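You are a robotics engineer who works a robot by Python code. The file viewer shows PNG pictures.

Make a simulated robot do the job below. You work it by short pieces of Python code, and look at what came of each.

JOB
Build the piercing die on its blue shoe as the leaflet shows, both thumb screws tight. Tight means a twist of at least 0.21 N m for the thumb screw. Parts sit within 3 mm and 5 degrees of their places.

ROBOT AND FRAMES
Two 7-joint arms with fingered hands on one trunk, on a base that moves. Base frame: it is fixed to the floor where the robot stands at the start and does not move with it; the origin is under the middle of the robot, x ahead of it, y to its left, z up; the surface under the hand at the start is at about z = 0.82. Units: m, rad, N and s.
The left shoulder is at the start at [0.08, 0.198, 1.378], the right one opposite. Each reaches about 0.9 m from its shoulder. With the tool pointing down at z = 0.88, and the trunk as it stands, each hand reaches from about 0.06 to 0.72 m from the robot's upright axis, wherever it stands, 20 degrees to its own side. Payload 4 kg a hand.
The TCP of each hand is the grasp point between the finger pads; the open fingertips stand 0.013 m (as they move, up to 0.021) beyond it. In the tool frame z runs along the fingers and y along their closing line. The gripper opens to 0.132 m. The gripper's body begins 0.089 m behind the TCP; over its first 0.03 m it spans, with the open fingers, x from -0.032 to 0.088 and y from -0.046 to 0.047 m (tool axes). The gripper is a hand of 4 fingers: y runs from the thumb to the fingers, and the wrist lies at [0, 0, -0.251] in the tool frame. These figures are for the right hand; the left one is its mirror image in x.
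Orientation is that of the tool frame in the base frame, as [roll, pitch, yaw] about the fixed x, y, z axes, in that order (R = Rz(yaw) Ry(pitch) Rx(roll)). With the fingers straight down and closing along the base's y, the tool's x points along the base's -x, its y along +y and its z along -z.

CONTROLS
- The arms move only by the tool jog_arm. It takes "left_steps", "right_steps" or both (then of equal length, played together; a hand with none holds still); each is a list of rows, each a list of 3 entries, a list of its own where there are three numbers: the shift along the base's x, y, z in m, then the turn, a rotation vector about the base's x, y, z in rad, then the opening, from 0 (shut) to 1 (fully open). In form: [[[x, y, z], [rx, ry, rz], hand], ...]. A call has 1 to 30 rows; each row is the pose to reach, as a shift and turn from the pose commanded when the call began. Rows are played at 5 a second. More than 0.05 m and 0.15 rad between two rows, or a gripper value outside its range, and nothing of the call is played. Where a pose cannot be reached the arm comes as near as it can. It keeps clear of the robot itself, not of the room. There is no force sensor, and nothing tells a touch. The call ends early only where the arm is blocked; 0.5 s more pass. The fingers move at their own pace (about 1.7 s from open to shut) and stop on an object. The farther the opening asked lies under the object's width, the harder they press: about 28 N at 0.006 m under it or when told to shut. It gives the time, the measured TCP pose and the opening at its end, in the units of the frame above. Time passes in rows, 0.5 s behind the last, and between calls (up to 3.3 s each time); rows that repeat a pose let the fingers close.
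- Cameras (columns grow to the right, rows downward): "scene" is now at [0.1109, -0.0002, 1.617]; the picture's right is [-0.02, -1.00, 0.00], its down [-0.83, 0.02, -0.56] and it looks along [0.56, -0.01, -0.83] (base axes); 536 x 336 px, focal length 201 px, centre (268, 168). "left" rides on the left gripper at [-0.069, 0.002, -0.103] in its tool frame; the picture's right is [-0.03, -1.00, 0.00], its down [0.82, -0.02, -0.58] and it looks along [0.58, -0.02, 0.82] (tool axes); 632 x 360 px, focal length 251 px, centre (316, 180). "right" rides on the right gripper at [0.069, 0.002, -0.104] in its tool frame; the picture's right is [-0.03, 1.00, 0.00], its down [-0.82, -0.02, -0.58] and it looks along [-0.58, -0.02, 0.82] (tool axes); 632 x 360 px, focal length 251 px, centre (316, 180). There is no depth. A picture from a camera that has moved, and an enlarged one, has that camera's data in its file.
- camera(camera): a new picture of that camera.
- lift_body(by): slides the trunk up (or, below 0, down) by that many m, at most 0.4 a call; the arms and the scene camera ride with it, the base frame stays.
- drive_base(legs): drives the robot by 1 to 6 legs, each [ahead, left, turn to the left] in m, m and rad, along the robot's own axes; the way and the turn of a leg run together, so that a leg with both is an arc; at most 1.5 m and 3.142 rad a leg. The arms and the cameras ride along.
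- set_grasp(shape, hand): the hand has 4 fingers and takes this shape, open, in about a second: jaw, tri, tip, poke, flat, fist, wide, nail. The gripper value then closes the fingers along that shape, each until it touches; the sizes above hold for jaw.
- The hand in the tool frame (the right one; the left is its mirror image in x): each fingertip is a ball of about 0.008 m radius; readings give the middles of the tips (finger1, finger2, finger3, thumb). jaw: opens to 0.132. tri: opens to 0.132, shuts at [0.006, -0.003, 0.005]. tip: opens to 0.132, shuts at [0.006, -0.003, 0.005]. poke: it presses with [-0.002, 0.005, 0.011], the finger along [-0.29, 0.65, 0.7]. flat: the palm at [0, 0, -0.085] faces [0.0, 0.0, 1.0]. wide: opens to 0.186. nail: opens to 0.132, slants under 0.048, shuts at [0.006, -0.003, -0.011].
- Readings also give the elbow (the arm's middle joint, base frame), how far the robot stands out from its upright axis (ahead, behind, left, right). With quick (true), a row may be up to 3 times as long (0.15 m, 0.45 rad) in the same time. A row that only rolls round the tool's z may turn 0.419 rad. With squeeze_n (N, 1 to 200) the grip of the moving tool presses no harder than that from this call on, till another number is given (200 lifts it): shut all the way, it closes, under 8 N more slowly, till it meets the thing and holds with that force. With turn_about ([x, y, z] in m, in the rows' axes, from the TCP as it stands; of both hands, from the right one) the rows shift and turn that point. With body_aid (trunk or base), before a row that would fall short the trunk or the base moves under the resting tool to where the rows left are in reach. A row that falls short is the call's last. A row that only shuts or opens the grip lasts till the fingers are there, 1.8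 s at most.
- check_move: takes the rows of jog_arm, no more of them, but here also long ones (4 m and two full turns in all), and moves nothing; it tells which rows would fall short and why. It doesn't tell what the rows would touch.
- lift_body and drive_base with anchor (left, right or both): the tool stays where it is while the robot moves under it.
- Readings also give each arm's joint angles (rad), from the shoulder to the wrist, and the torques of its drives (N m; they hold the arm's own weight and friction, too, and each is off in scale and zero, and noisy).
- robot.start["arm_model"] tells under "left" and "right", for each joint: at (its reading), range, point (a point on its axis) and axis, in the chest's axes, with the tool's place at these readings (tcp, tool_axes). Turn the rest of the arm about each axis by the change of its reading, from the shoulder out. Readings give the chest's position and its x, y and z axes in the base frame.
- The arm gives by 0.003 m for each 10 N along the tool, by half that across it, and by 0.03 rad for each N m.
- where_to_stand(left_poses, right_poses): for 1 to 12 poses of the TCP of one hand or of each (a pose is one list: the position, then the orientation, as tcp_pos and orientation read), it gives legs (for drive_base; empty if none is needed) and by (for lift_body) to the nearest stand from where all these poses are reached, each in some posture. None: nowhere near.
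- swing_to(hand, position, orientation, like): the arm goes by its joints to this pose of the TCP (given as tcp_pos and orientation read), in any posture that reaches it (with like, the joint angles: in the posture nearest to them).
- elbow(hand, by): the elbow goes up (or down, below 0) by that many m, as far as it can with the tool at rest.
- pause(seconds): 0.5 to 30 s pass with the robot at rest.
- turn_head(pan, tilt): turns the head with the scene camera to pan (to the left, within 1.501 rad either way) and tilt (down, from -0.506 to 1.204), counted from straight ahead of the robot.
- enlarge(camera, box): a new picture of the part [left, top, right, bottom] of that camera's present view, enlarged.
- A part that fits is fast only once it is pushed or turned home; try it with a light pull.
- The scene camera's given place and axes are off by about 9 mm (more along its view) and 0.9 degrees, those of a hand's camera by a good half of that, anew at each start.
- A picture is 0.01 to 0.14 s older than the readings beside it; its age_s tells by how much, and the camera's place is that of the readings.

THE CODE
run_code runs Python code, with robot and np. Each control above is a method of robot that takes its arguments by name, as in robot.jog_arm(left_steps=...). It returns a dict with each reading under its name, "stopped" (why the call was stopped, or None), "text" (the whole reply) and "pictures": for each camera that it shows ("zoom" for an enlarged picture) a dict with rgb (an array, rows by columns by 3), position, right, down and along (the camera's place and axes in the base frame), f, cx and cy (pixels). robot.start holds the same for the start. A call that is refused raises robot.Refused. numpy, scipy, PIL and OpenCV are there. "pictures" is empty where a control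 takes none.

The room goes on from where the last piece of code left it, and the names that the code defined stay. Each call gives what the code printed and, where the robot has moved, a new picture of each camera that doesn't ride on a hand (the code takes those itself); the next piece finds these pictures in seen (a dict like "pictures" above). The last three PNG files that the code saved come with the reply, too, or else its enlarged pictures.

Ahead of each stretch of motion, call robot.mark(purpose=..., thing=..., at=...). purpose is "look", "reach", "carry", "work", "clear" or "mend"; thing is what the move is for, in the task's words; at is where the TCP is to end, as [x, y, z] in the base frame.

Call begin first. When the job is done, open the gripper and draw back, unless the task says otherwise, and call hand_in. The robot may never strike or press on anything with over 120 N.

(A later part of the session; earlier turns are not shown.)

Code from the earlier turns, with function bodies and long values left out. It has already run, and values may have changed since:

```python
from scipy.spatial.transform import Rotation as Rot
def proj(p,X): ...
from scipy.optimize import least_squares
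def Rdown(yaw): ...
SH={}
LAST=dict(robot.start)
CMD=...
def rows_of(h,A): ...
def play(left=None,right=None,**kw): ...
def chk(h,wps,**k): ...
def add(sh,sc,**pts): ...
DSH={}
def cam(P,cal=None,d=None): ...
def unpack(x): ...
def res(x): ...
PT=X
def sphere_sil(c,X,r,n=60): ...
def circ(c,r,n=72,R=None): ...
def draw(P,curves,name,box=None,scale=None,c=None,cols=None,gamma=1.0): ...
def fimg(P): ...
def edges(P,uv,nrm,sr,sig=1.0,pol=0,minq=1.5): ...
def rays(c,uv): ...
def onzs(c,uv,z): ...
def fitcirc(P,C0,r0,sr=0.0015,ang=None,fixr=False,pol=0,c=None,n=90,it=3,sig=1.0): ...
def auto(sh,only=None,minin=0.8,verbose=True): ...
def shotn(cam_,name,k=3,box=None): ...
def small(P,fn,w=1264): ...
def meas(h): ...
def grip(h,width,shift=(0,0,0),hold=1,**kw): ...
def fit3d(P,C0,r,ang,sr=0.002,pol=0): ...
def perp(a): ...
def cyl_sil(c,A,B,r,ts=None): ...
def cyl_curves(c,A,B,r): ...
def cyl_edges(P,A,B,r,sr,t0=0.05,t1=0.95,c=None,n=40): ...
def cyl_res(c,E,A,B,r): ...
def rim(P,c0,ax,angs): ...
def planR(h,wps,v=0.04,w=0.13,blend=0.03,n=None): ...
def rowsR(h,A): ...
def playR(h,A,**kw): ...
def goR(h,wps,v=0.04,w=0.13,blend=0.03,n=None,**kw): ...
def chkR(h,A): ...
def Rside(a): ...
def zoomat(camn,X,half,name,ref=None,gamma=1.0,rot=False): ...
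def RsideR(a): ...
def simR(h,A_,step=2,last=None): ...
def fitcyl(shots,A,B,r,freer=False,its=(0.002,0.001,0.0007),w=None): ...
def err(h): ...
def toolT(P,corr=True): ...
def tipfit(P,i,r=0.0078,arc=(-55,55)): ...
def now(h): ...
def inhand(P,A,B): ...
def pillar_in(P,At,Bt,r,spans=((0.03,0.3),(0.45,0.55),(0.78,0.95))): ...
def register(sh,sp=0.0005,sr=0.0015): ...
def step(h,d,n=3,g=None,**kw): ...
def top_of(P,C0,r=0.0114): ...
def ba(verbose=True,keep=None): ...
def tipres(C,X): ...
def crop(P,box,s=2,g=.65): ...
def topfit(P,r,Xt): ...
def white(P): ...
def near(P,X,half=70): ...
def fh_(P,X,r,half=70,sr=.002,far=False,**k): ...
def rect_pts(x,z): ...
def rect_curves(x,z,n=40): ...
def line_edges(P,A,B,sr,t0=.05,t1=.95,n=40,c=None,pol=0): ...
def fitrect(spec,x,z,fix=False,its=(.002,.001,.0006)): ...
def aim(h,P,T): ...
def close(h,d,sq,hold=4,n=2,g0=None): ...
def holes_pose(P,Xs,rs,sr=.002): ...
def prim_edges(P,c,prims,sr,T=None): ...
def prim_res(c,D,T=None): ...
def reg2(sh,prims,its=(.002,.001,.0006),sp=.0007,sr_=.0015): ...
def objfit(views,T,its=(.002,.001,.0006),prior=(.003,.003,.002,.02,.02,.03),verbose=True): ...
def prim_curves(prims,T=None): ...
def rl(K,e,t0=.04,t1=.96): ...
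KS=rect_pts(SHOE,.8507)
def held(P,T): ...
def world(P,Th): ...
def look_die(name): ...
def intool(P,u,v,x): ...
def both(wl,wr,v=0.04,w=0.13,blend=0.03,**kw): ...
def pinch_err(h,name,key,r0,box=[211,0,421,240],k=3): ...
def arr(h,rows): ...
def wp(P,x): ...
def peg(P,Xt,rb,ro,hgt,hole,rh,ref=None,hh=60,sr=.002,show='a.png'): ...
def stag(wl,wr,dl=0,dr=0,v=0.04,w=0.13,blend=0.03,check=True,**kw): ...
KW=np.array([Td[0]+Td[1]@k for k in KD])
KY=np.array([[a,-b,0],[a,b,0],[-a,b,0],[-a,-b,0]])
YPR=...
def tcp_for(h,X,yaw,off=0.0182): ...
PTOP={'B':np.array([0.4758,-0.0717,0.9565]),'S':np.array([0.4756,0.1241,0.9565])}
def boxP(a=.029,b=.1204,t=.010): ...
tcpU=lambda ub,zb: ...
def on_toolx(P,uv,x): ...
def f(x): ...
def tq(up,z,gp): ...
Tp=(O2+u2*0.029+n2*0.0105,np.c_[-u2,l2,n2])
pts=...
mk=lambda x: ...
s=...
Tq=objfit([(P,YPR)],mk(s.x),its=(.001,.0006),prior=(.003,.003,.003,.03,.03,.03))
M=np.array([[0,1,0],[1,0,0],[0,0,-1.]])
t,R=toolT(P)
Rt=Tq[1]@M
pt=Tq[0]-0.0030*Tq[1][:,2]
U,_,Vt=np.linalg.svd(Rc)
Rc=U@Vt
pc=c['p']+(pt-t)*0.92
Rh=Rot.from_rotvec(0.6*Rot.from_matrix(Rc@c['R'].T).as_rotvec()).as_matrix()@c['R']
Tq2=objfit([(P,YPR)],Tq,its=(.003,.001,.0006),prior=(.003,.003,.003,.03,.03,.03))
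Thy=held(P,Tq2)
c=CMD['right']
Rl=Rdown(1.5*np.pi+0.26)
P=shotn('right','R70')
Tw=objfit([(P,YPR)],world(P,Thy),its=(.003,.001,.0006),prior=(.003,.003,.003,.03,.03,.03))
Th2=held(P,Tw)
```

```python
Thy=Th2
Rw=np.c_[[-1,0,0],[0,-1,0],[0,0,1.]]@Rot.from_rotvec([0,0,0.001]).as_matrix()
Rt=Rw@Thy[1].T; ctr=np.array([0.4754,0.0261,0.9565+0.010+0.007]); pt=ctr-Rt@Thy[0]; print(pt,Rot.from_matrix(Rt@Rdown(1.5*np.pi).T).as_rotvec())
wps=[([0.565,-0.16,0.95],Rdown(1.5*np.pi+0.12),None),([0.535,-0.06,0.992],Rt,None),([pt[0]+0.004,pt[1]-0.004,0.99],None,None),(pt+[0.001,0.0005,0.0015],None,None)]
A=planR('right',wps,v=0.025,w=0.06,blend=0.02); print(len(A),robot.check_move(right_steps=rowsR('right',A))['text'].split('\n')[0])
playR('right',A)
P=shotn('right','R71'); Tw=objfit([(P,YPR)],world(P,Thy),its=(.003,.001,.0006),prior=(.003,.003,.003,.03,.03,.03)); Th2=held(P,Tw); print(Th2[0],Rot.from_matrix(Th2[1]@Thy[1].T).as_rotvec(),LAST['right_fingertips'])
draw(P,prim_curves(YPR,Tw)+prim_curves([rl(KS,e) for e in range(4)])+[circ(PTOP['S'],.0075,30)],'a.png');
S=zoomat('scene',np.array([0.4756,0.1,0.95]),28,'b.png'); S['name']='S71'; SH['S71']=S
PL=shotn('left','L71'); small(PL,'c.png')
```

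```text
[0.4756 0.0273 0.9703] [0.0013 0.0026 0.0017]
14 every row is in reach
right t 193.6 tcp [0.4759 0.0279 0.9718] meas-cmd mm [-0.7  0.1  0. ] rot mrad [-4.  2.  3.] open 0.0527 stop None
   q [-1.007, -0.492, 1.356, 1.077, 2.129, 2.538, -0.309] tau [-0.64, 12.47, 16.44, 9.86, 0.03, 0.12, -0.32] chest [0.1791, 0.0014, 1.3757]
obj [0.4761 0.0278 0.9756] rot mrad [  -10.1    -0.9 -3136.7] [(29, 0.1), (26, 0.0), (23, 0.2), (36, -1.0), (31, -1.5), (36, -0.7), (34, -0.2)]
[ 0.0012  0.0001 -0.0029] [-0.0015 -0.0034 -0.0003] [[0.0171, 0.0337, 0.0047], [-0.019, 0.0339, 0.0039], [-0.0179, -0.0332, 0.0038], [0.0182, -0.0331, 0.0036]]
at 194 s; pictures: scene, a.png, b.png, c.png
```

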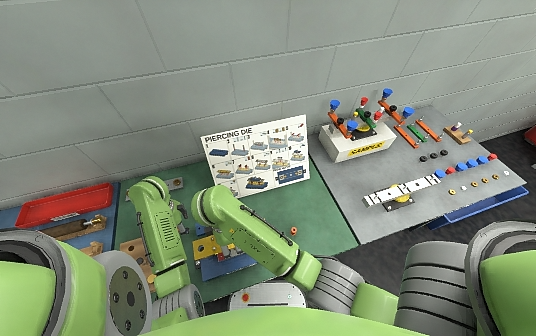

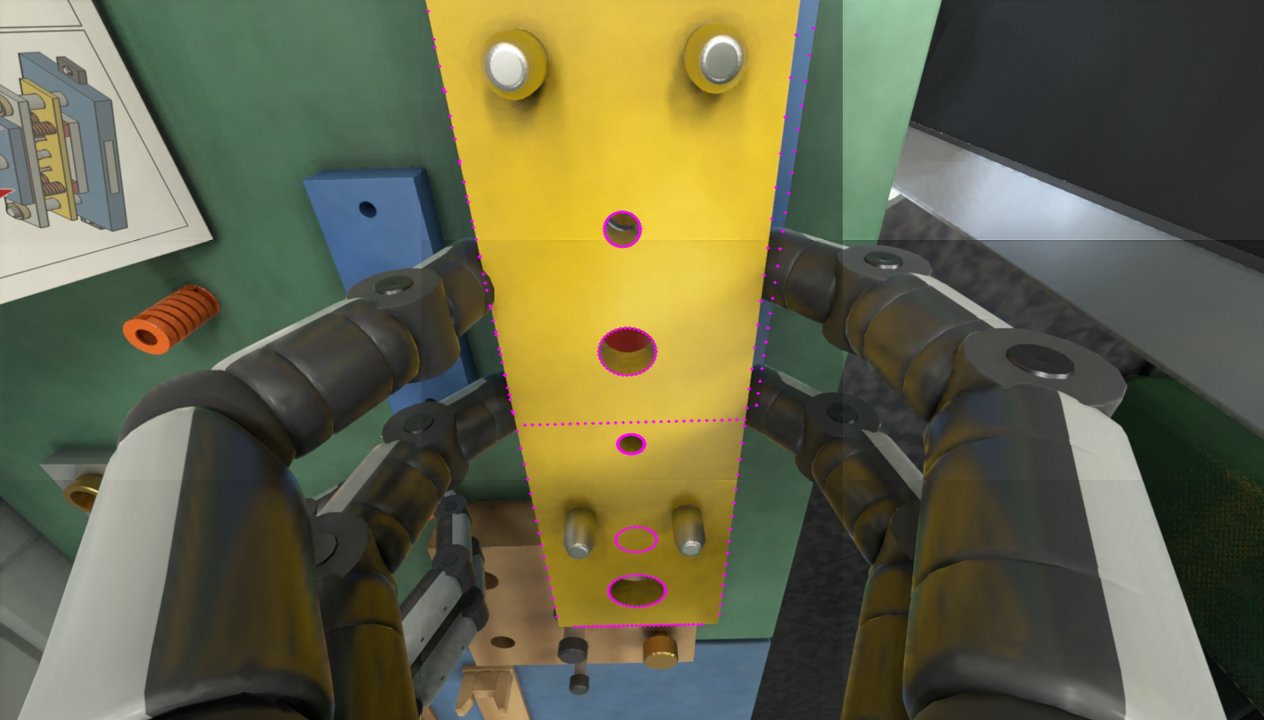

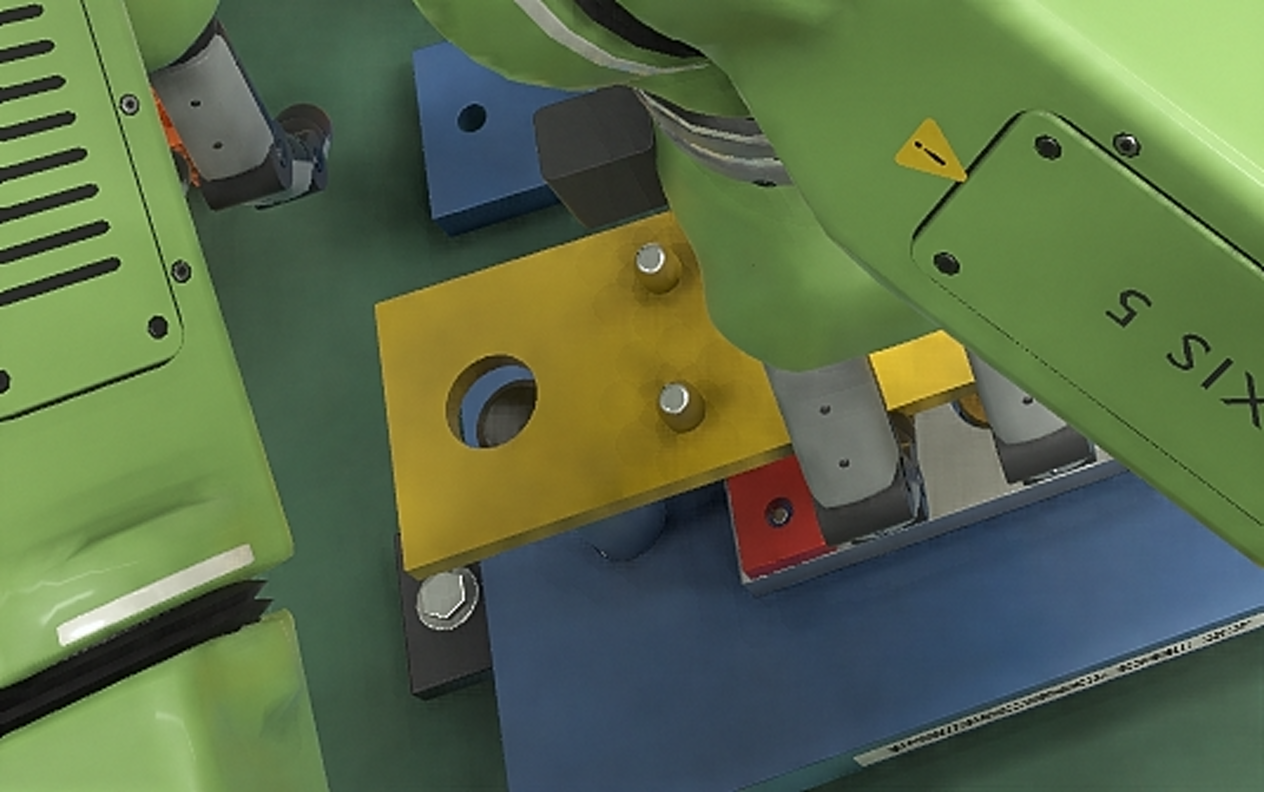

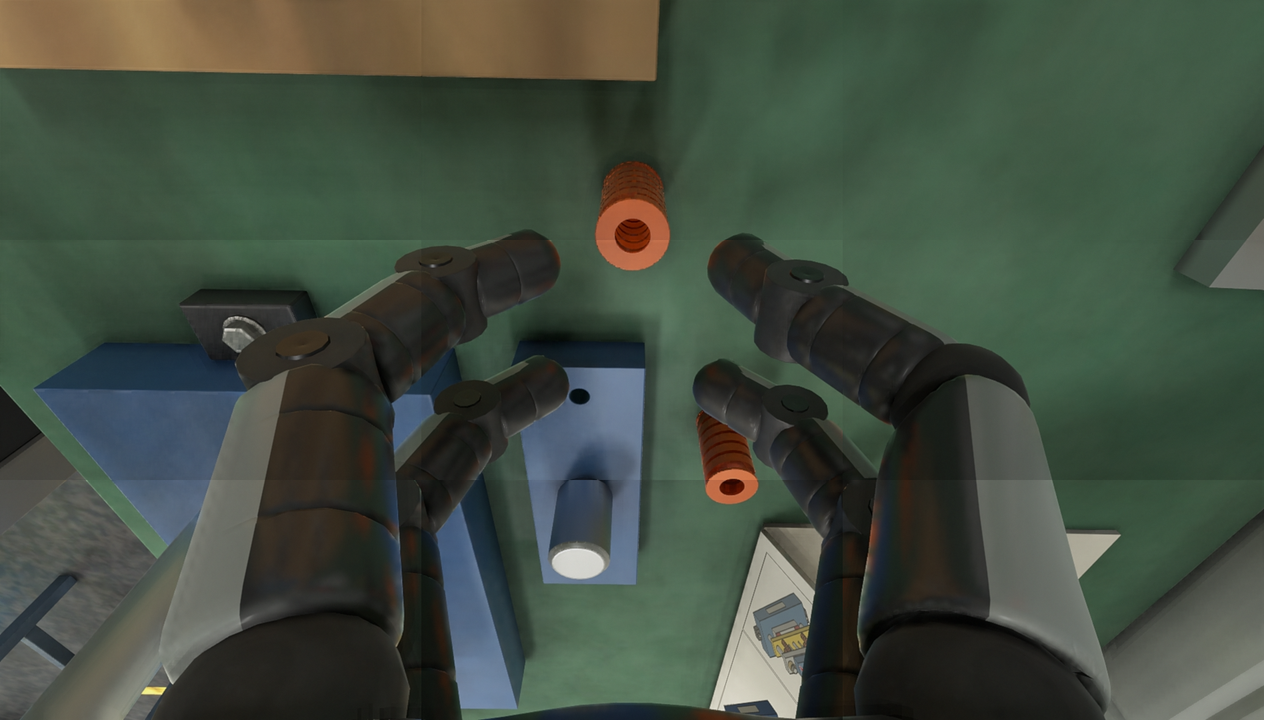

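```python
Thy=Th2
auto('R71'); print(KS[2],KS[3])
reg2('R71',[rl(KS,2,.55,.8),('c',PT['tr'],.0036)],(.002,.001,.0007),sp=.001)
Tw=world(P,Thy); print('R71',Tw[0],Rot.from_matrix(Tw[1]@Rw.T).as_rotvec())
for k,hh in(('S',-.098),('B',.098)): print(k,np.round((Tw[0]+Tw[1]@[0,hh,-.01]-PTOP[k])*1e3,1))
DSH['S71']=DSH['S62'].copy()
reg2('S71',[rl(KS,1,.6,.85),rl(KS,2,.3,.55),('c',PT['tl'],.0036),rl(KW,2,.05,.6)],(.002,.0015,.001),sp=.002,sr_=.002)
ypS=[('l',KY[0],KY[1],.02,.25),('l',KY[2],KY[3],.75,.98),('l',KY[3],KY[0],.1,.9),('c',[0,-.098,0],.0097)]
Ts=objfit([(S,ypS)],Tw,its=(.003,.0015,.001),prior=(.003,.003,.0003,.001,.001,.01)); print(Rot.from_matrix(Ts[1]@Rw.T).as_rotvec())
print(np.round((Ts[0]+Ts[1]@[0,-.098,-.01]-PTOP['S'])*1e3,1))
draw(S,prim_curves(ypS+[('c',[0,-.098,-.01],.0097)],Ts)+[circ(PTOP['S'],.0072,30),circ(PTOP['S']-[0,0,.003],.0094,30)],'b.png',box=[140,70,330,260],gamma=.7);
```

```text
R71 tr(-0.2 1.0) s1(-0.3 0.9)
[0.4057 0.161  0.8507] [ 0.4059 -0.1087  0.8507]
reg2 R71 [-0.1 -1.  -0.1 -0.1 -1.  -0.8] 2 [(21, -0.1), (31, -0.4)]
R71 [0.4764 0.0269 0.9751] [-0.0005  0.0051  0.0039]
S [0.2 0.8 8.6]
B [1.  0.6 8.7]
reg2 S71 [-0.4  7.8  7.2  4.5 -1.1  5.2] 0 [(30, -0.0), (26, -0.5), (33, -0.3), (17, 1.5)]
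obj [0.4765 0.027  0.9724] rot mrad [   -9.1    -1.7 -3140.4] [(29, 0.4), (23, 0.4), (28, 0.4), (35, -0.0)]
[-0.0011  0.0058  0.0002]
[0.7 0.9 5.8]
at 194 s; pictures: b.png
```

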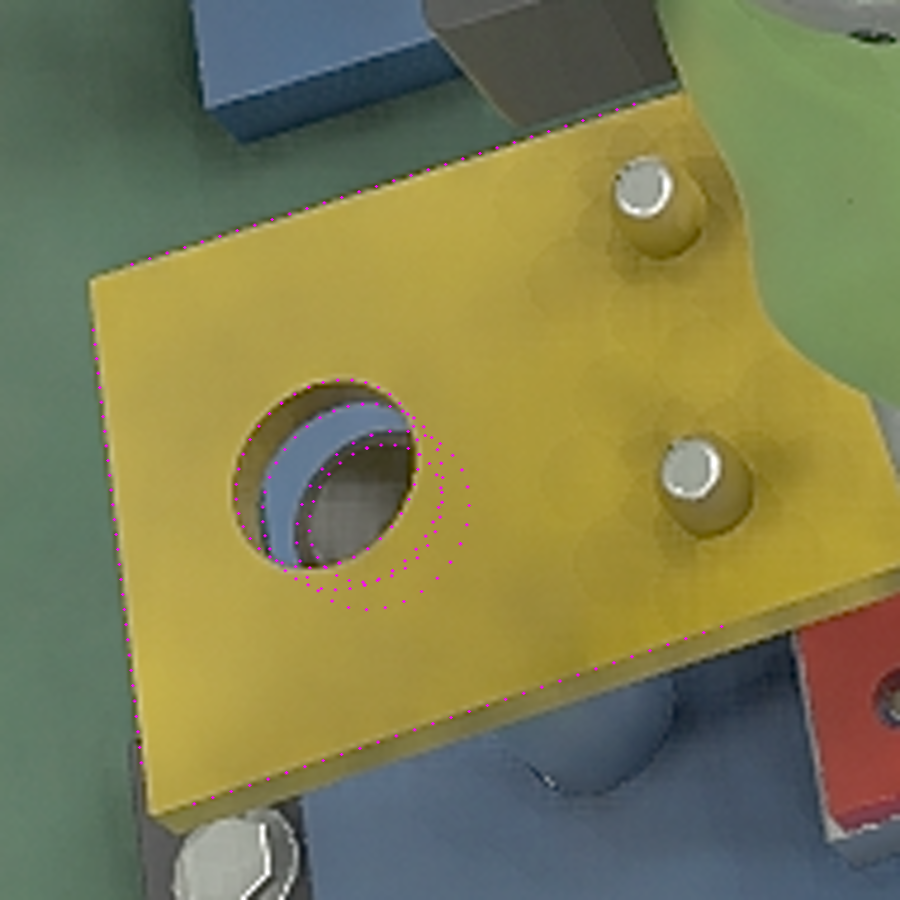

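```python
c=CMD['right']; p=c['p'].copy(); Rn=Rot.from_rotvec([0,-0.003,-0.002]).as_matrix()@c['R']
playR('right',[(p+np.array(d),Rn,0.0) for d in([-.0005,-.0004,-.002],[-.0007,-.0006,-.005],[-.0007,-.0006,-.008],[-.0007,-.0006,-.011],[-.0007,-.0006,-.014],[-.0007,-.0006,-.016])])
def ycheck(nm):
    global Th2,P
    P=shotn('right',nm); Tw=objfit([(P,YPR[:6])],world(P,Thy),its=(.003,.001,.0006),prior=(.003,.003,.003,.03,.03,.03)); Th2=held(P,Tw); print(Th2[0],Rot.from_matrix(Th2[1]@Thy[1].T).as_rotvec(),LAST['right_fingertips'])
    draw(P,prim_curves(YPR,Tw),'a.png'); return Tw
Tw=ycheck('R72'); S=zoomat('scene',np.array([0.4756,0.1,0.95]),28,'b.png')
```

```text
right t 195.9 tcp [0.4734 0.0271 0.9574] meas-cmd mm [-2.5 -0.1  1.6] rot mrad [ 2. -0. -2.] open 0.0527 stop None
   q [-1.007, -0.496, 1.293, 1.126, 2.169, 2.485, -0.26] tau [-0.9, 11.33, 15.97, 10.56, -0.03, 0.25, -0.25] chest [0.1791, 0.0018, 1.3757]
obj [0.4732 0.0274 0.9596] rot mrad [  -3.7   -7.9 3139.8] [(29, 0.1), (27, -0.0), (26, 0.1), (39, -0.9), (33, -1.4), (35, -0.7)]
[ 0.0011  0.     -0.0028] [ 0.     -0.0003 -0.0004] [[0.0171, 0.0337, 0.0047], [-0.019, 0.0339, 0.0039], [-0.0179, -0.0332, 0.0038], [0.0182, -0.0331, 0.0036]]
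at 196 s; pictures: scene, a.png, b.png
```

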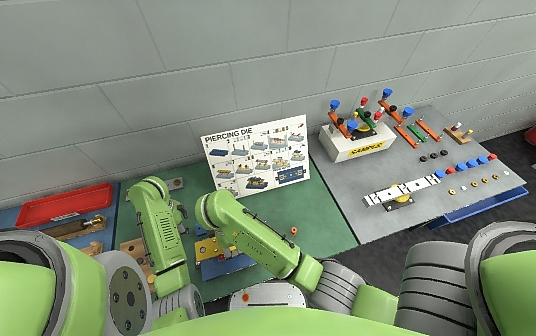

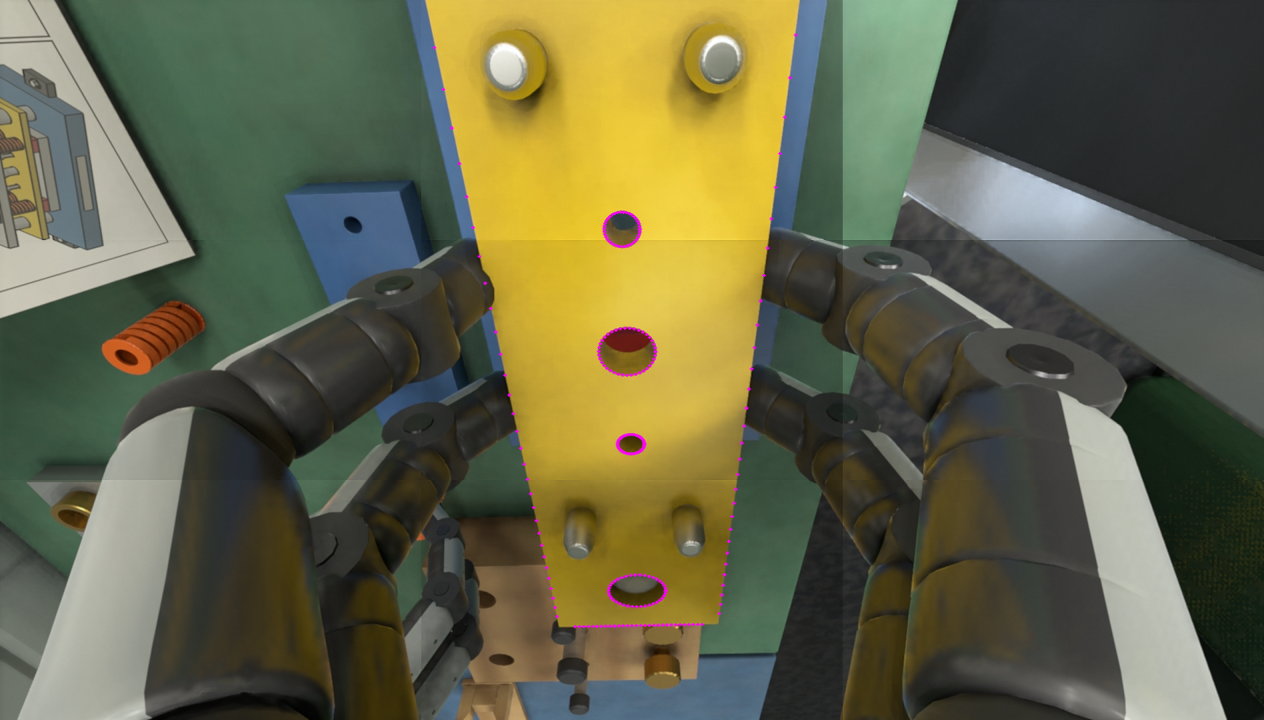

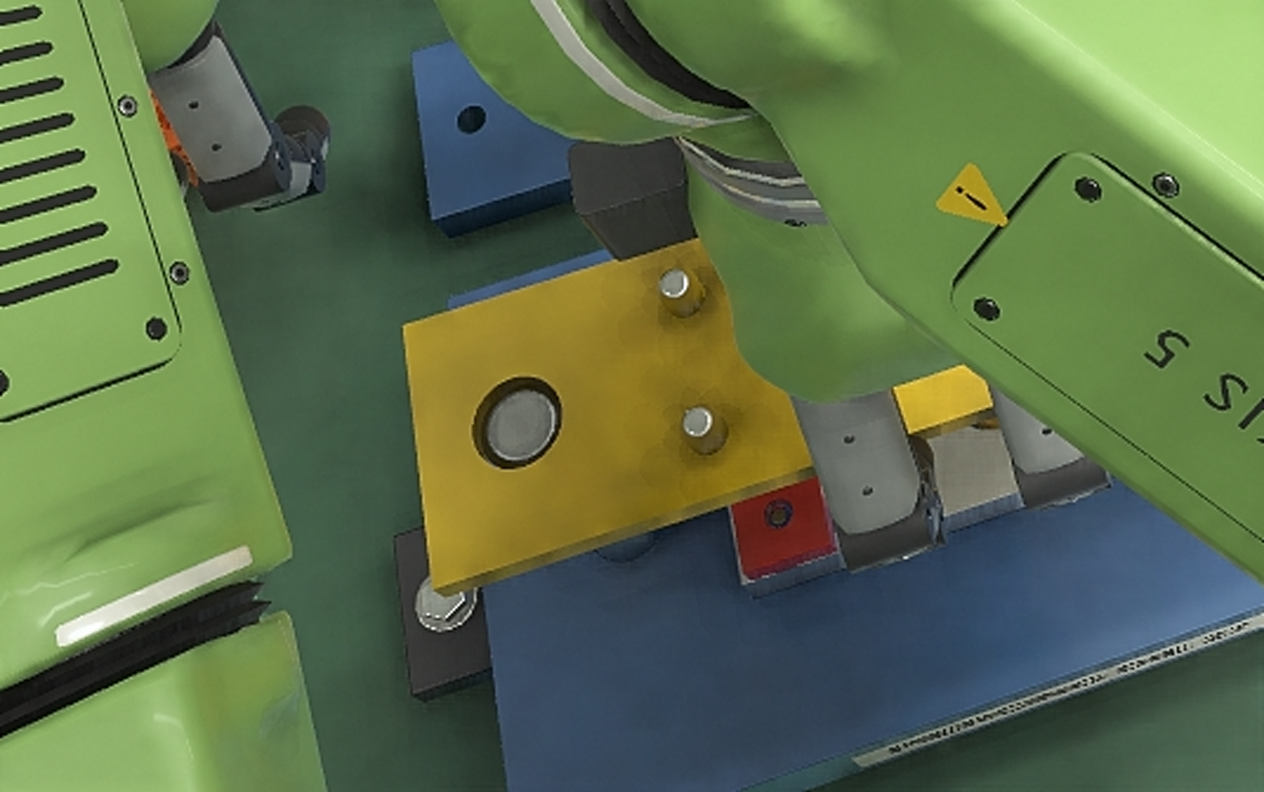

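```python
Thy=Th2; c=CMD['right']
robot.mark(purpose='carry',thing='stripper plate',at=[0.4756,0.0272,0.8835])
goR('right',[(np.array([c['p'][0]+0.0005,c['p'][1],0.8825]),None,None)],v=0.011)
Tw=ycheck('R73'); S=zoomat('scene',np.array([0.4756,0.07,0.89]),28,'b.png')
```

```text
right t 198.1 tcp [0.4748 0.0284 0.8841] meas-cmd mm [-1.6  1.2  1.6] rot mrad [ 2. -0. -2.] open 0.0527 stop None
   q [-1.009, -0.405, 1.026, 1.164, 2.344, 2.232, -0.084] tau [-1.4, 10.92, 16.25, 10.35, -0.04, 0.26, -0.28] chest [0.1791, 0.0017, 1.3757]
obj [0.4746 0.0284 0.887 ] rot mrad [  -3.1    2.  3137.9] [(28, 0.1), (26, 0.1), (16, 0.1), (38, -0.9), (37, -1.4), (33, -0.8)]
[ 0.0012  0.     -0.0027] [-0.      0.0053 -0.0003] [[0.0171, 0.0337, 0.0047], [-0.019, 0.0339, 0.0039], [-0.0179, -0.0332, 0.0038], [0.0182, -0.0331, 0.0036]]
at 198 s; pictures: scene, a.png, b.png
```

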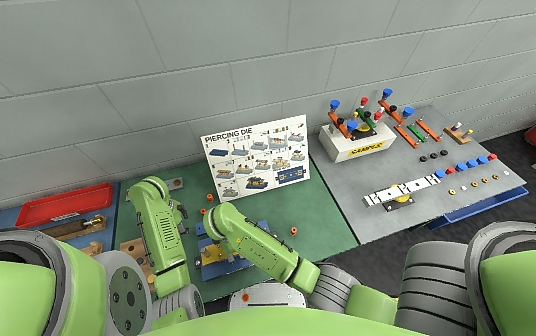

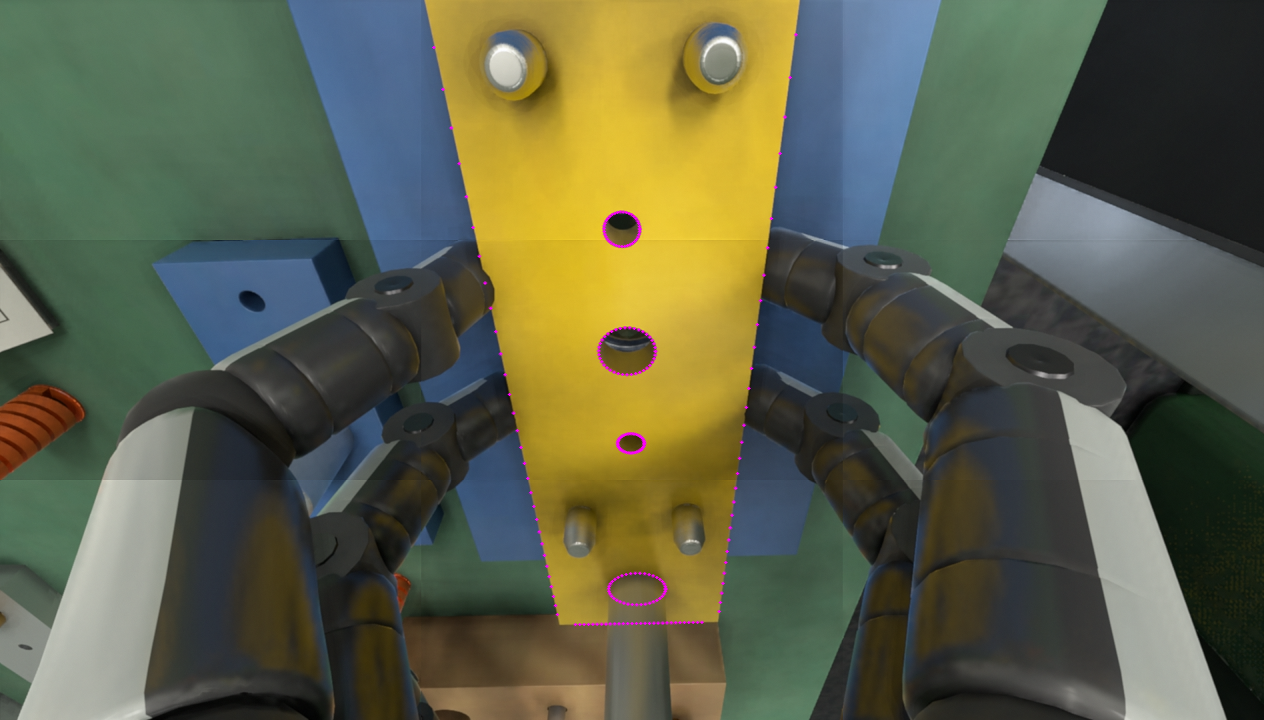

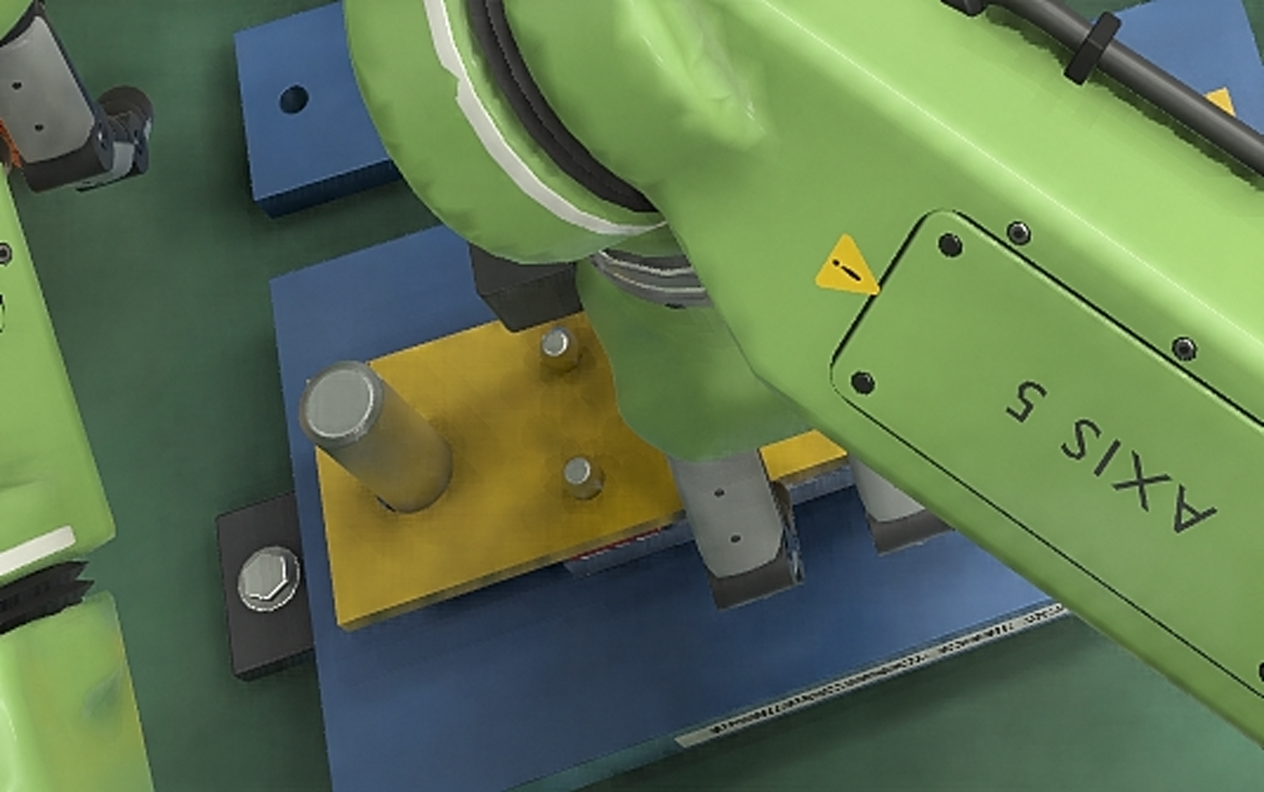

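```python
reg2('R73',[rl(KS,2,.55,.8),rl(KS,0,.2,.35),('c',PT['tr'],.0036)],(.002,.001,.0007),sp=.001); print(world(P,Th2)[0])
play(right=arr('right',[([0,0,-.0012],0),([0,0,-.002],0),([0,0,-.002],0)]))
P=shotn('right','R74'); reg2('R74',[rl(KS,2,.55,.8),rl(KS,0,.2,.35),('c',PT['tr'],.0036)],(.002,.001,.0007),sp=.001)
Tw=objfit([(P,YPR[:6])],world(P,Th2),its=(.002,.001,.0006),prior=(.003,.003,.003,.03,.03,.03))
PL,d,f=pinch_err('left','L74','s3',.0046); print(CMD['left']['p'],toolT(PL)[0])
```

```text
reg2 R73 [-1.2 -0.9 -1.2  2.7  3.2  0.6] 0 [(22, 0.0), (19, 0.0), (27, -0.4)]
[0.4753 0.0267 0.8872]
right t 198.8 tcp [0.4746 0.0284 0.8838] meas-cmd mm [-1.8  1.2  3.3] rot mrad [ 2. -0. -2.] open 0.0527 stop None
   q [-1.007, -0.403, 1.025, 1.164, 2.346, 2.232, -0.084] tau [-0.86, 10.11, 14.49, 8.87, -0.07, 0.18, -0.26] chest [0.1788, 0.0016, 1.3758]
reg2 R74 [-1.2 -0.8 -1.2  2.8  2.8  0.4] 0 [(22, 0.0), (19, 0.0), (26, -0.6)]
obj [0.4752 0.0267 0.8871] rot mrad [   3.5    7.1 3139.8] [(26, 0.1), (25, 0.1), (17, 0.1), (36, -0.9), (27, -1.4), (31, -0.8)]
left part [0.6147 0.2246 0.8588] d 9.5 1.0 part-pinch mm [ -0.1   1.2 -16.3]
[0.6155 0.2059 0.882 ] [0.6149 0.2052 0.8802]
at 199 s; pictures: scene, 1033_zoom.png, 1034_zoom.png, 1035_zoom.png
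```

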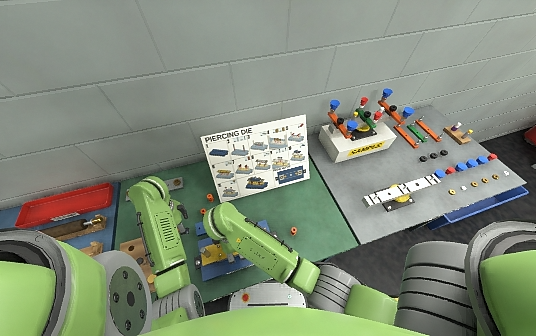

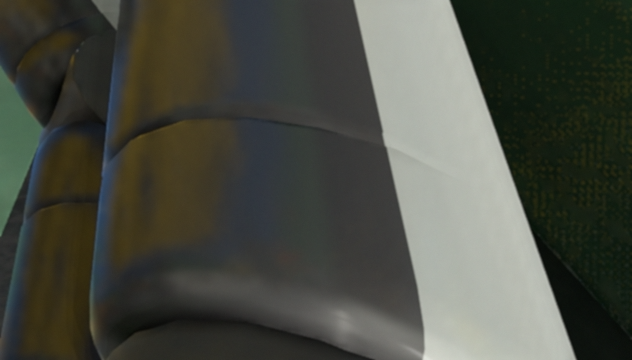

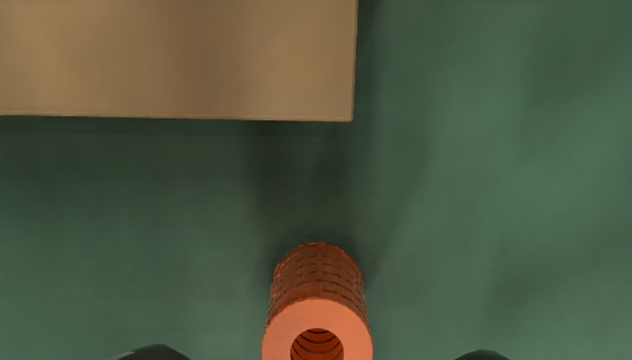

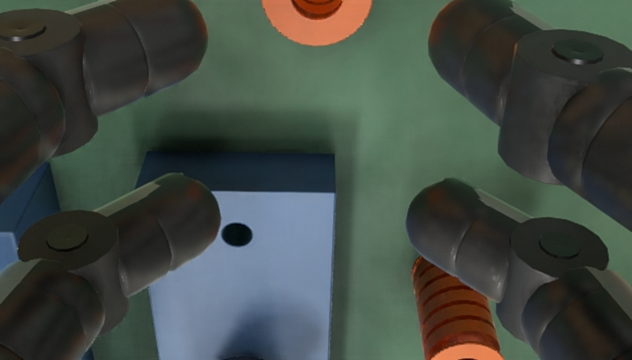

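```python
robot.mark(purpose='clear',thing='stripper plate',at=[0.4756,0.0272,0.98])
play(right=arr('right',[([0,0,0.001],.56),([0,0,0.002],.56)]))
h4=tcp_for('right',PT['s4'],1.5*np.pi); h4[2]=0.88
robot.mark(purpose='reach',thing='springs',at=[float(x) for x in h4])
c=CMD['right']; CMD['right']['R']=Rdown(1.5*np.pi); CMD_save=None
CMD['right']['R']=Rn.copy()
wr=[([0.476,0.02,0.995],1.5*np.pi,None),([h4[0],h4[1]+0.01,0.995],None,0.27),([h4[0],h4[1],0.93],None,0.27),(h4,None,0.27)]
wl=[(CMD['left']['p']+[0,0.001,-0.018],None,None)]
print(Rot.from_matrix(Rn@Rdown(c['yaw']).T).as_rotvec())
stag(wl,wr,7,0,v=0.04)
PL,dl,f=pinch_err('left','L75','s3',.0046,box=None); PR,dr,f=pinch_err('right','R75','s4',.0046,box=None)
small(PL,'a.png',900); small(PR,'b.png',900); S=zoomat('scene',np.array([0.4756,0.0262,0.89]),32,'c.png'); S['name']='S75'; SH['S75']=S
```

```text
right t 199.7 tcp [0.4754 0.0275 0.8826] meas-cmd mm [-1.   0.3  0.1] rot mrad [ 2. -2. -2.] open 0.0598 stop None
   q [-1.007, -0.403, 1.021, 1.166, 2.347, 2.229, -0.082] tau [-0.69, 7.66, 11.35, 7.7, 0.01, 0.07, -0.33] chest [0.1786, 0.0007, 1.3755]
[ 0.0013 -0.0004 -0.    ]
12 ['every row is in reach']
left t 203.4 tcp [0.6163 0.2073 0.863 ] meas-cmd mm [ 0.8  0.4 -1. ] rot mrad [-2. -2.  3.] open 0.0349 stop None
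   q [0.429, -0.485, 0.768, 1.539, 2.302, 2.297, -0.97] tau [0.22, 4.64, 8.75, 5.83, 0.02, -0.04, 0.03] chest [0.178, -0.0004, 1.375]
right t 203.4 tcp [ 0.4697 -0.1808  0.8807] meas-cmd mm [-0.9 -0.5  0.7] rot mrad [ 2. -2. -2.] open 0.0351 stop None
   q [-0.405, -0.733, 1.021, 1.501, 2.342, 2.241, -0.691] tau [-1.24, 3.12, 9.59, 7.41, -0.07, 0.16, -0.37] chest [0.178, -0.0004, 1.375]
left part [0.6153 0.2234 0.8588] d 9.6 0.98 part-pinch mm [-0.9 -0.  -0.9]
right part [ 0.4701 -0.1966  0.8588] d 9.5 0.97 part-pinch mm [ -0.5   1.7 -16.5]
at 203 s; pictures: scene, a.png, b.png, c.png
```

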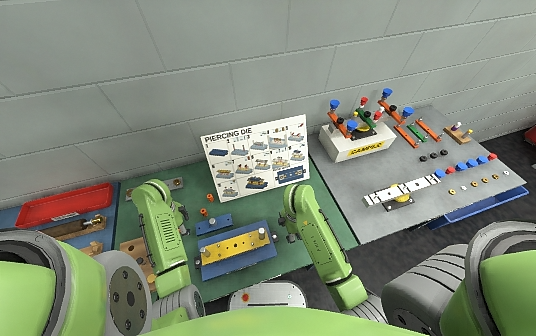

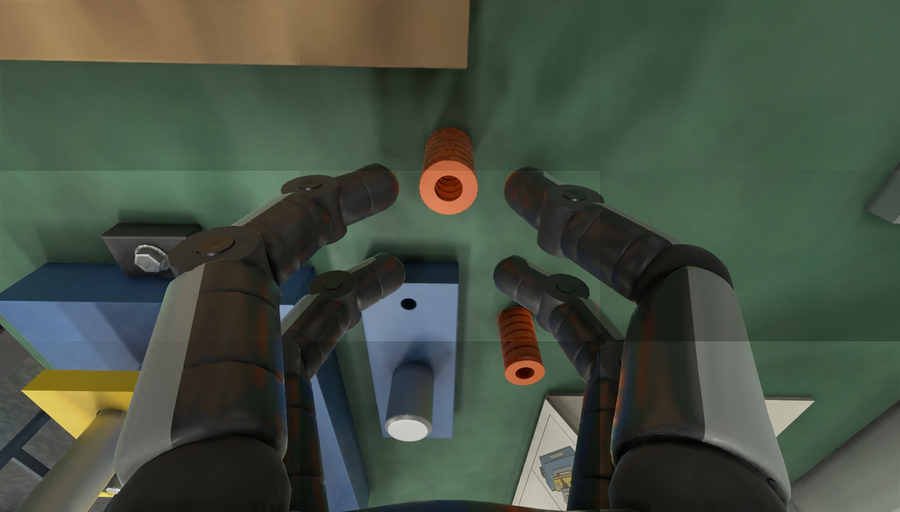

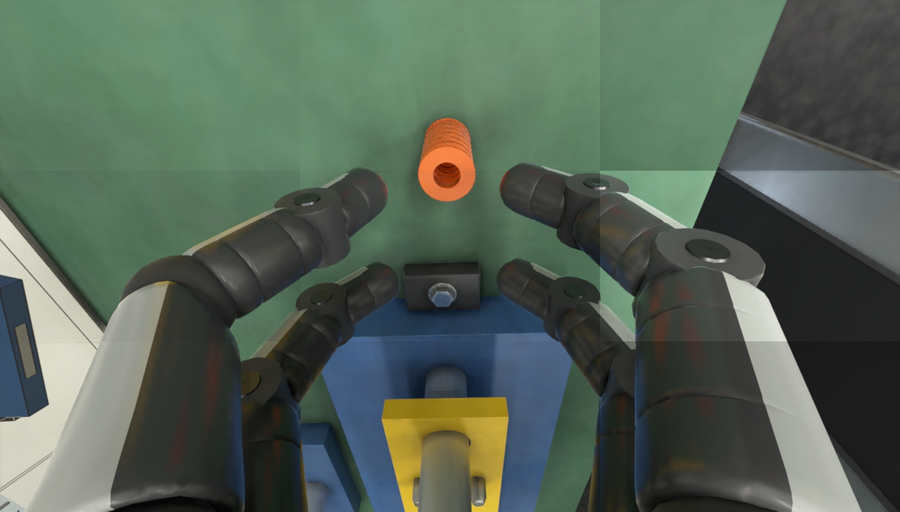

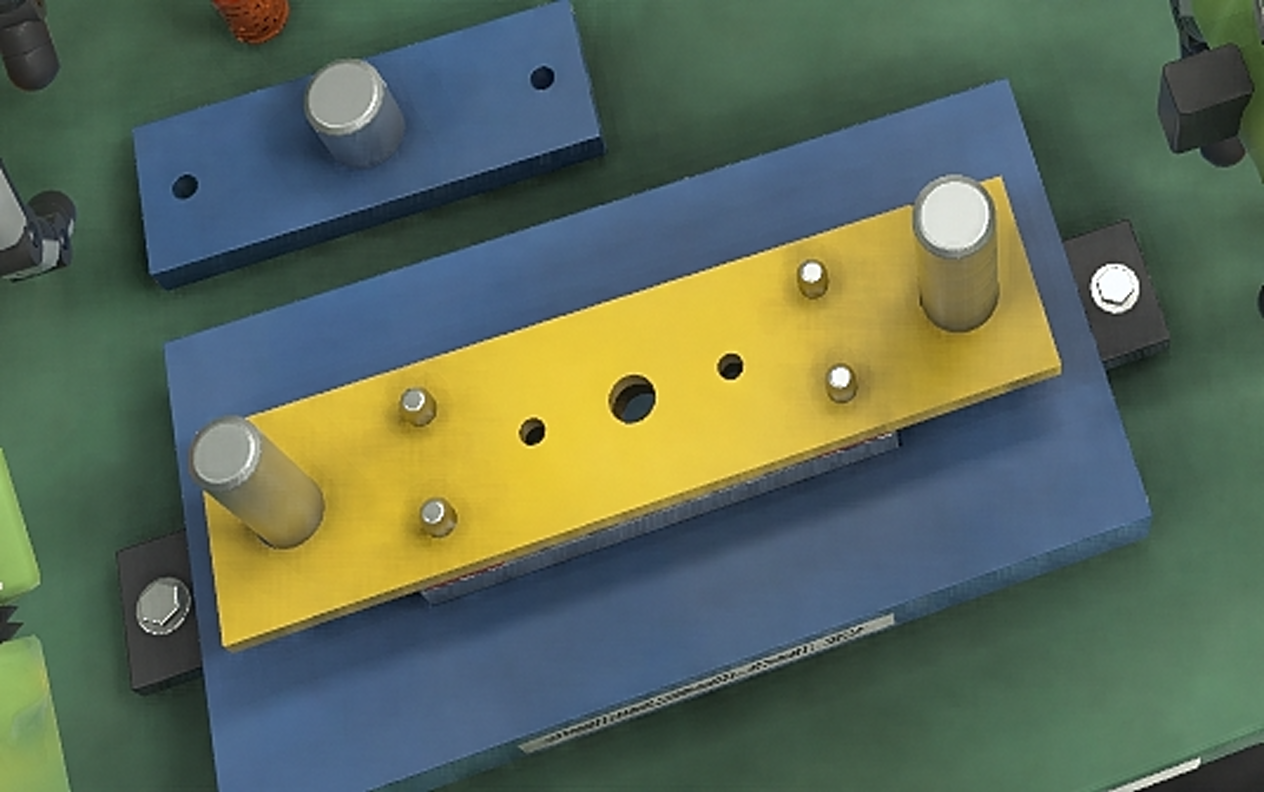

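```python
robot.mark(purpose='reach',thing='springs',at=[0.6155,0.2059,0.857])
Lr=arr('left',[([-.0004,0,-.0035],None),([-.0007,0,-.006],.22)]+[([-.0007,0,-.006],0)]*8)
Rr=arr('right',[([-.0002,.0006,-.005],None),([-.0004,.0012,-.012],None),([-.0004,.0014,-.0175],None),([-.0004,.0014,-.019],None)])
play(left=Lr,right=Rr,squeeze_n=8); print(LAST['left_fingertips'])
PL,dl,f=pinch_err('left','L76','s3',.0046); PR,dr,f=pinch_err('right','R76','s4',.0046)
small(PL,'a.png',600); small(PR,'b.png',600)
```

```text
left t 205.9 tcp [0.6166 0.2068 0.8601] meas-cmd mm [ 1.8 -0.1  2.1] rot mrad [-2. -2.  3.] open 0.0095 stop None
   q [0.431, -0.478, 0.75, 1.538, 2.318, 2.274, -0.958] tau [0.33, 4.95, 8.95, 6.02, -0.01, -0.06, 0.02] chest [0.1781, -0.0003, 1.375]
right t 205.9 tcp [ 0.4699 -0.1789  0.8629] meas-cmd mm [-0.3 -0.   1.9] rot mrad [ 2. -2. -2.] open 0.0352 stop None
   q [-0.417, -0.707, 0.967, 1.492, 2.379, 2.18, -0.641] tau [-0.99, 3.75, 9.85, 7.85, -0.02, 0.11, -0.29] chest [0.1781, -0.0003, 1.375]
[[-0.0179, 0.0142, 0.0048], [0.0186, 0.0054, 0.0048], [0.0174, -0.0067, 0.0053], [-0.0185, -0.0162, 0.0045]]
left part [0.6166 0.2212 0.8588] d 9.6 0.96 part-pinch mm [ 0.3 -2.8  3.6]
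right part [ 0.4699 -0.1976  0.8588] d 9.5 1.0 part-pinch mm [-0.  -1.8  0.7]
at 206 s; pictures: scene, a.png, b.png
```

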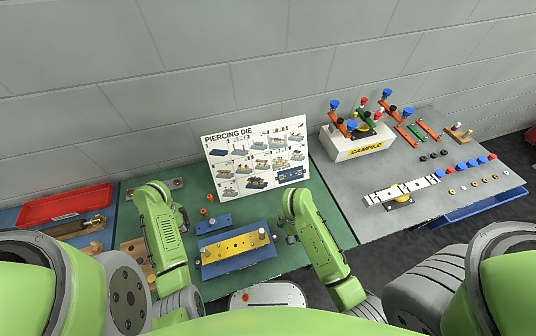

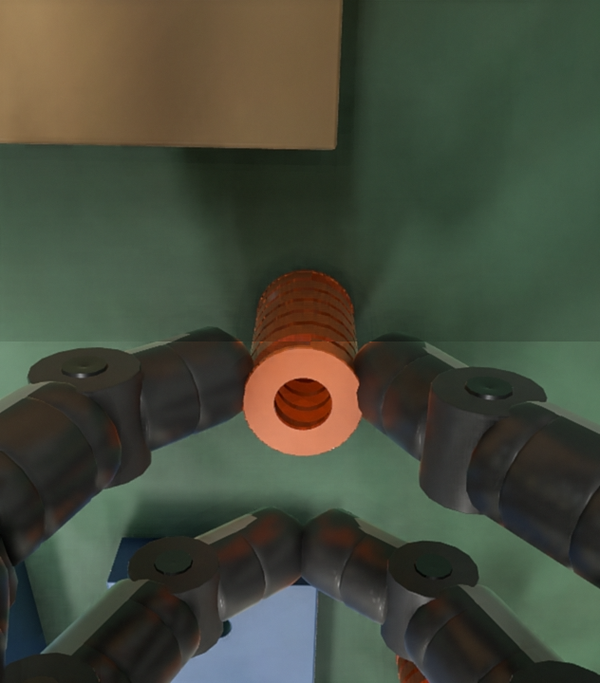

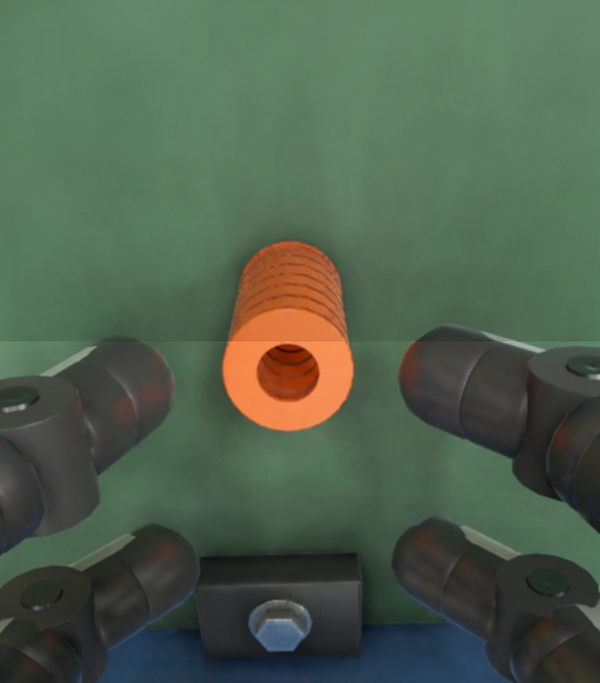

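```python
def springfit(P,C0,Ro=None,rb=None,ax0=None,free_axis=False,its=(.002,.001,.0006),show=None,box=None,base=True):
    c=cam(P); t,R=toolT(P); x=np.r_[C0,0.0095 if Ro is None else Ro,0.0047 if rb is None else rb,0,0]
    v=c['position']-C0; a=np.degrees(np.arctan2(v[1],v[0])); R0=np.eye(3) if ax0 is None else ax0
    def mk(x):
        T=(x[:3],Rot.from_rotvec([x[5],x[6],0]).as_matrix()@R0)
        pr=[('c',[0,0,0],x[3],(a+110,a+250)),('c',[0,0,0],x[3],(a-50,a+50)),('c',[0,0,0],x[4])]
        if base: pr.append(('c',[0,0,-.038],x[3],(a-65,a+65)))
        return T,pr
    x0=x.copy(); w=np.array([.005,.005,.005,.002 if Ro is None else 1e-6,.002 if rb is None else 1e-6]+[.2 if free_axis else 1e-5]*2)
    for sr in its:
        T,pr=mk(x); D=prim_edges(P,c,pr,sr,T); idx=[[i for i,q in enumerate(pr) if q is p][0] for p,E in D]
        def f(y):
            T,pr=mk(y); return np.concatenate([v/1.0 for v in prim_res(c,[(pr[i],E) for i,(p,E) in zip(idx,D)],T)]+[(y-x0)/w*.5])
        x=least_squares(f,x,x_scale=1e-3,loss='soft_l1',f_scale=.5).x
    T,pr=mk(x); res=prim_res(c,[(pr[i],E) for i,(p,E) in zip(idx,D)],T)
    print(P['name'],'top',np.round(x[:3],4),'Ro %.2f rb %.2f'%(x[3]*1e3,x[4]*1e3),'tilt',np.round(x[5:],3),'in hand',np.round(R.T@(x[:3]-t)*1e3,1),[(len(v),round(float(np.std(v)),1)) for v in res])
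    if show: draw(P,prim_curves(pr,T),show,box=box,scale=1.6 if box else None)
    return T
T=springfit(SH['R76'],np.array([0.4699,-0.1976,0.8588]),show='a.png',box=[200,200,440,500])
T=springfit(SH['R75'],np.array([0.4701,-0.1966,0.8588]))
T=springfit(SH['L75'],np.array([0.6153,0.2234,0.8588]))
T=springfit(SH['L74'],np.array([0.6147,0.2246,0.8588]))
T=springfit(SH['L76'],np.array([0.6166,0.2212,0.8588]),free_axis=True,Ro=.0095,rb=.00475,show='b.png',box=[200,220,440,520])
```

```text
R76 top [ 0.47   -0.1967  0.8567] Ro 10.28 rb 4.86 tilt [0. 0.] in hand [19.2 -0.   6.4] [(39, 0.2), (38, 0.4), (40, 0.4), (39, 0.3)]
R75 top [ 0.4701 -0.196   0.8574] Ro 10.26 rb 4.82 tilt [-0.  0.] in hand [16.   0.5 23. ] [(36, 0.2), (38, 0.3), (38, 0.3), (39, 0.2)]
L75 top [0.6153 0.2237 0.8593] Ro 9.91 rb 4.76 tilt [0. 0.] in hand [-18.4   0.9   5.4] [(39, 0.2), (38, 0.3), (39, 0.2), (37, 0.3)]
L74 top [0.6147 0.2239 0.8573] Ro 10.03 rb 4.79 tilt [0. 0.] in hand [-18.8   0.1  22.9] [(40, 0.2), (38, 0.3), (40, 0.2), (35, 0.3)]
L76 top [0.6165 0.2241 0.8645] Ro 9.50 rb 4.75 tilt [ 0.009 -0.012] in hand [-18.3  -0.2  -4.3] [(39, 0.2), (36, 0.3), (35, 0.2), (35, 0.4)]
at 206 s; pictures: a.png, b.png
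```

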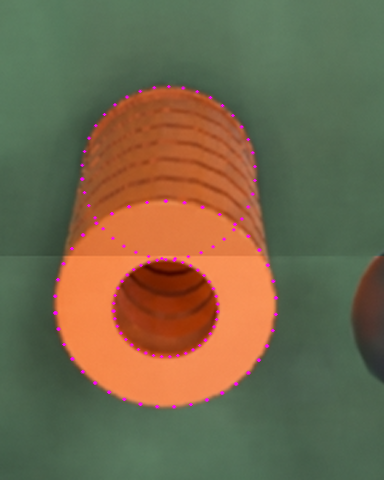

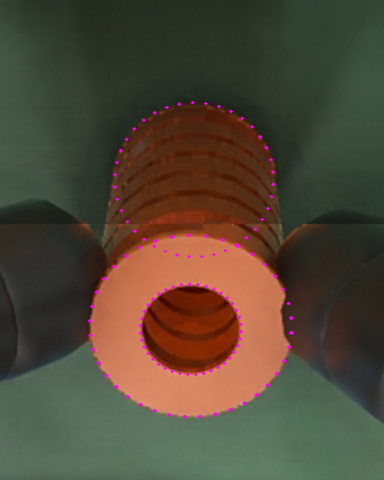

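```python
SR,SB=.01003,.00475
T=springfit(SH['L76'],np.array([0.6166,0.2212,0.8588]),free_axis=True,Ro=SR,rb=SB)
T=springfit(SH['R76'],np.array([0.4699,-0.1976,0.8588]),Ro=SR,rb=SB); t,R=toolT(SH['R76']); d=T[0]-(t+R@[.0182,0,.005]); print(d)
close('right',[d[0]*.8,d[1]*.8,d[2]-0.0058],8,hold=8,n=2,g0=.22)
PR=shotn('right','R77',3,[211,0,421,240]); Tsr=springfit(PR,T[0],Ro=SR,rb=SB,free_axis=True,show='b.png'); Thsr=held(PR,Tsr)
PL=shotn('left','L77',3,[211,0,421,240]); Tsl=springfit(PL,np.array([0.6166,0.2225,0.860]),Ro=SR,rb=SB,free_axis=True,show='a.png'); Thsl=held(PL,Tsl); print(LAST['left_fingertips'])
```

```text
L76 top [0.6166 0.2216 0.8597] Ro 10.03 rb 4.75 tilt [ 0.022 -0.012] in hand [-15.8  -0.3   0.5] [(37, 0.2), (31, 0.3), (40, 0.2), (33, 0.2)]
R76 top [ 0.4699 -0.1976  0.8588] Ro 10.03 rb 4.75 tilt [0. 0.] in hand [20.1  0.   4.3] [(40, 0.2), (34, 0.5), (40, 0.3), (28, 0.4)]
[-0.     -0.0019  0.0007]
right t 209.3 tcp [ 0.4707 -0.1801  0.857 ] meas-cmd mm [0.5 0.3 1.1] rot mrad [ 2. -2. -2.] open 0.0094 stop None
   q [-0.41, -0.7, 0.949, 1.489, 2.395, 2.157, -0.635] tau [-1.08, 3.64, 10.11, 7.58, -0.1, 0.12, -0.29] chest [0.178, -0.0004, 1.375]
   tips [[0.0185, 0.0144, 0.0052], [-0.0179, 0.0057, 0.0048], [-0.0178, -0.0046, 0.0055], [0.0171, -0.0147, 0.0051]]
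R77 top [ 0.4706 -0.198   0.8591] Ro 10.03 rb 4.75 tilt [0.003 0.   ] in hand [18.1  0.1 -2.4] [(39, 0.2), (37, 0.4), (35, 0.6), (39, 0.3)]
L77 top [0.6166 0.2213 0.8596] Ro 10.03 rb 4.75 tilt [0.021 0.005] in hand [-15.5  -0.3   0.6] [(35, 0.2), (37, 0.4), (39, 0.2), (34, 0.2)]
[[-0.0179, 0.0142, 0.0048], [0.0186, 0.0054, 0.0048], [0.0174, -0.0067, 0.0053], [-0.0182, -0.0154, 0.0044]]
at 209 s; pictures: scene, b.png, a.png
```

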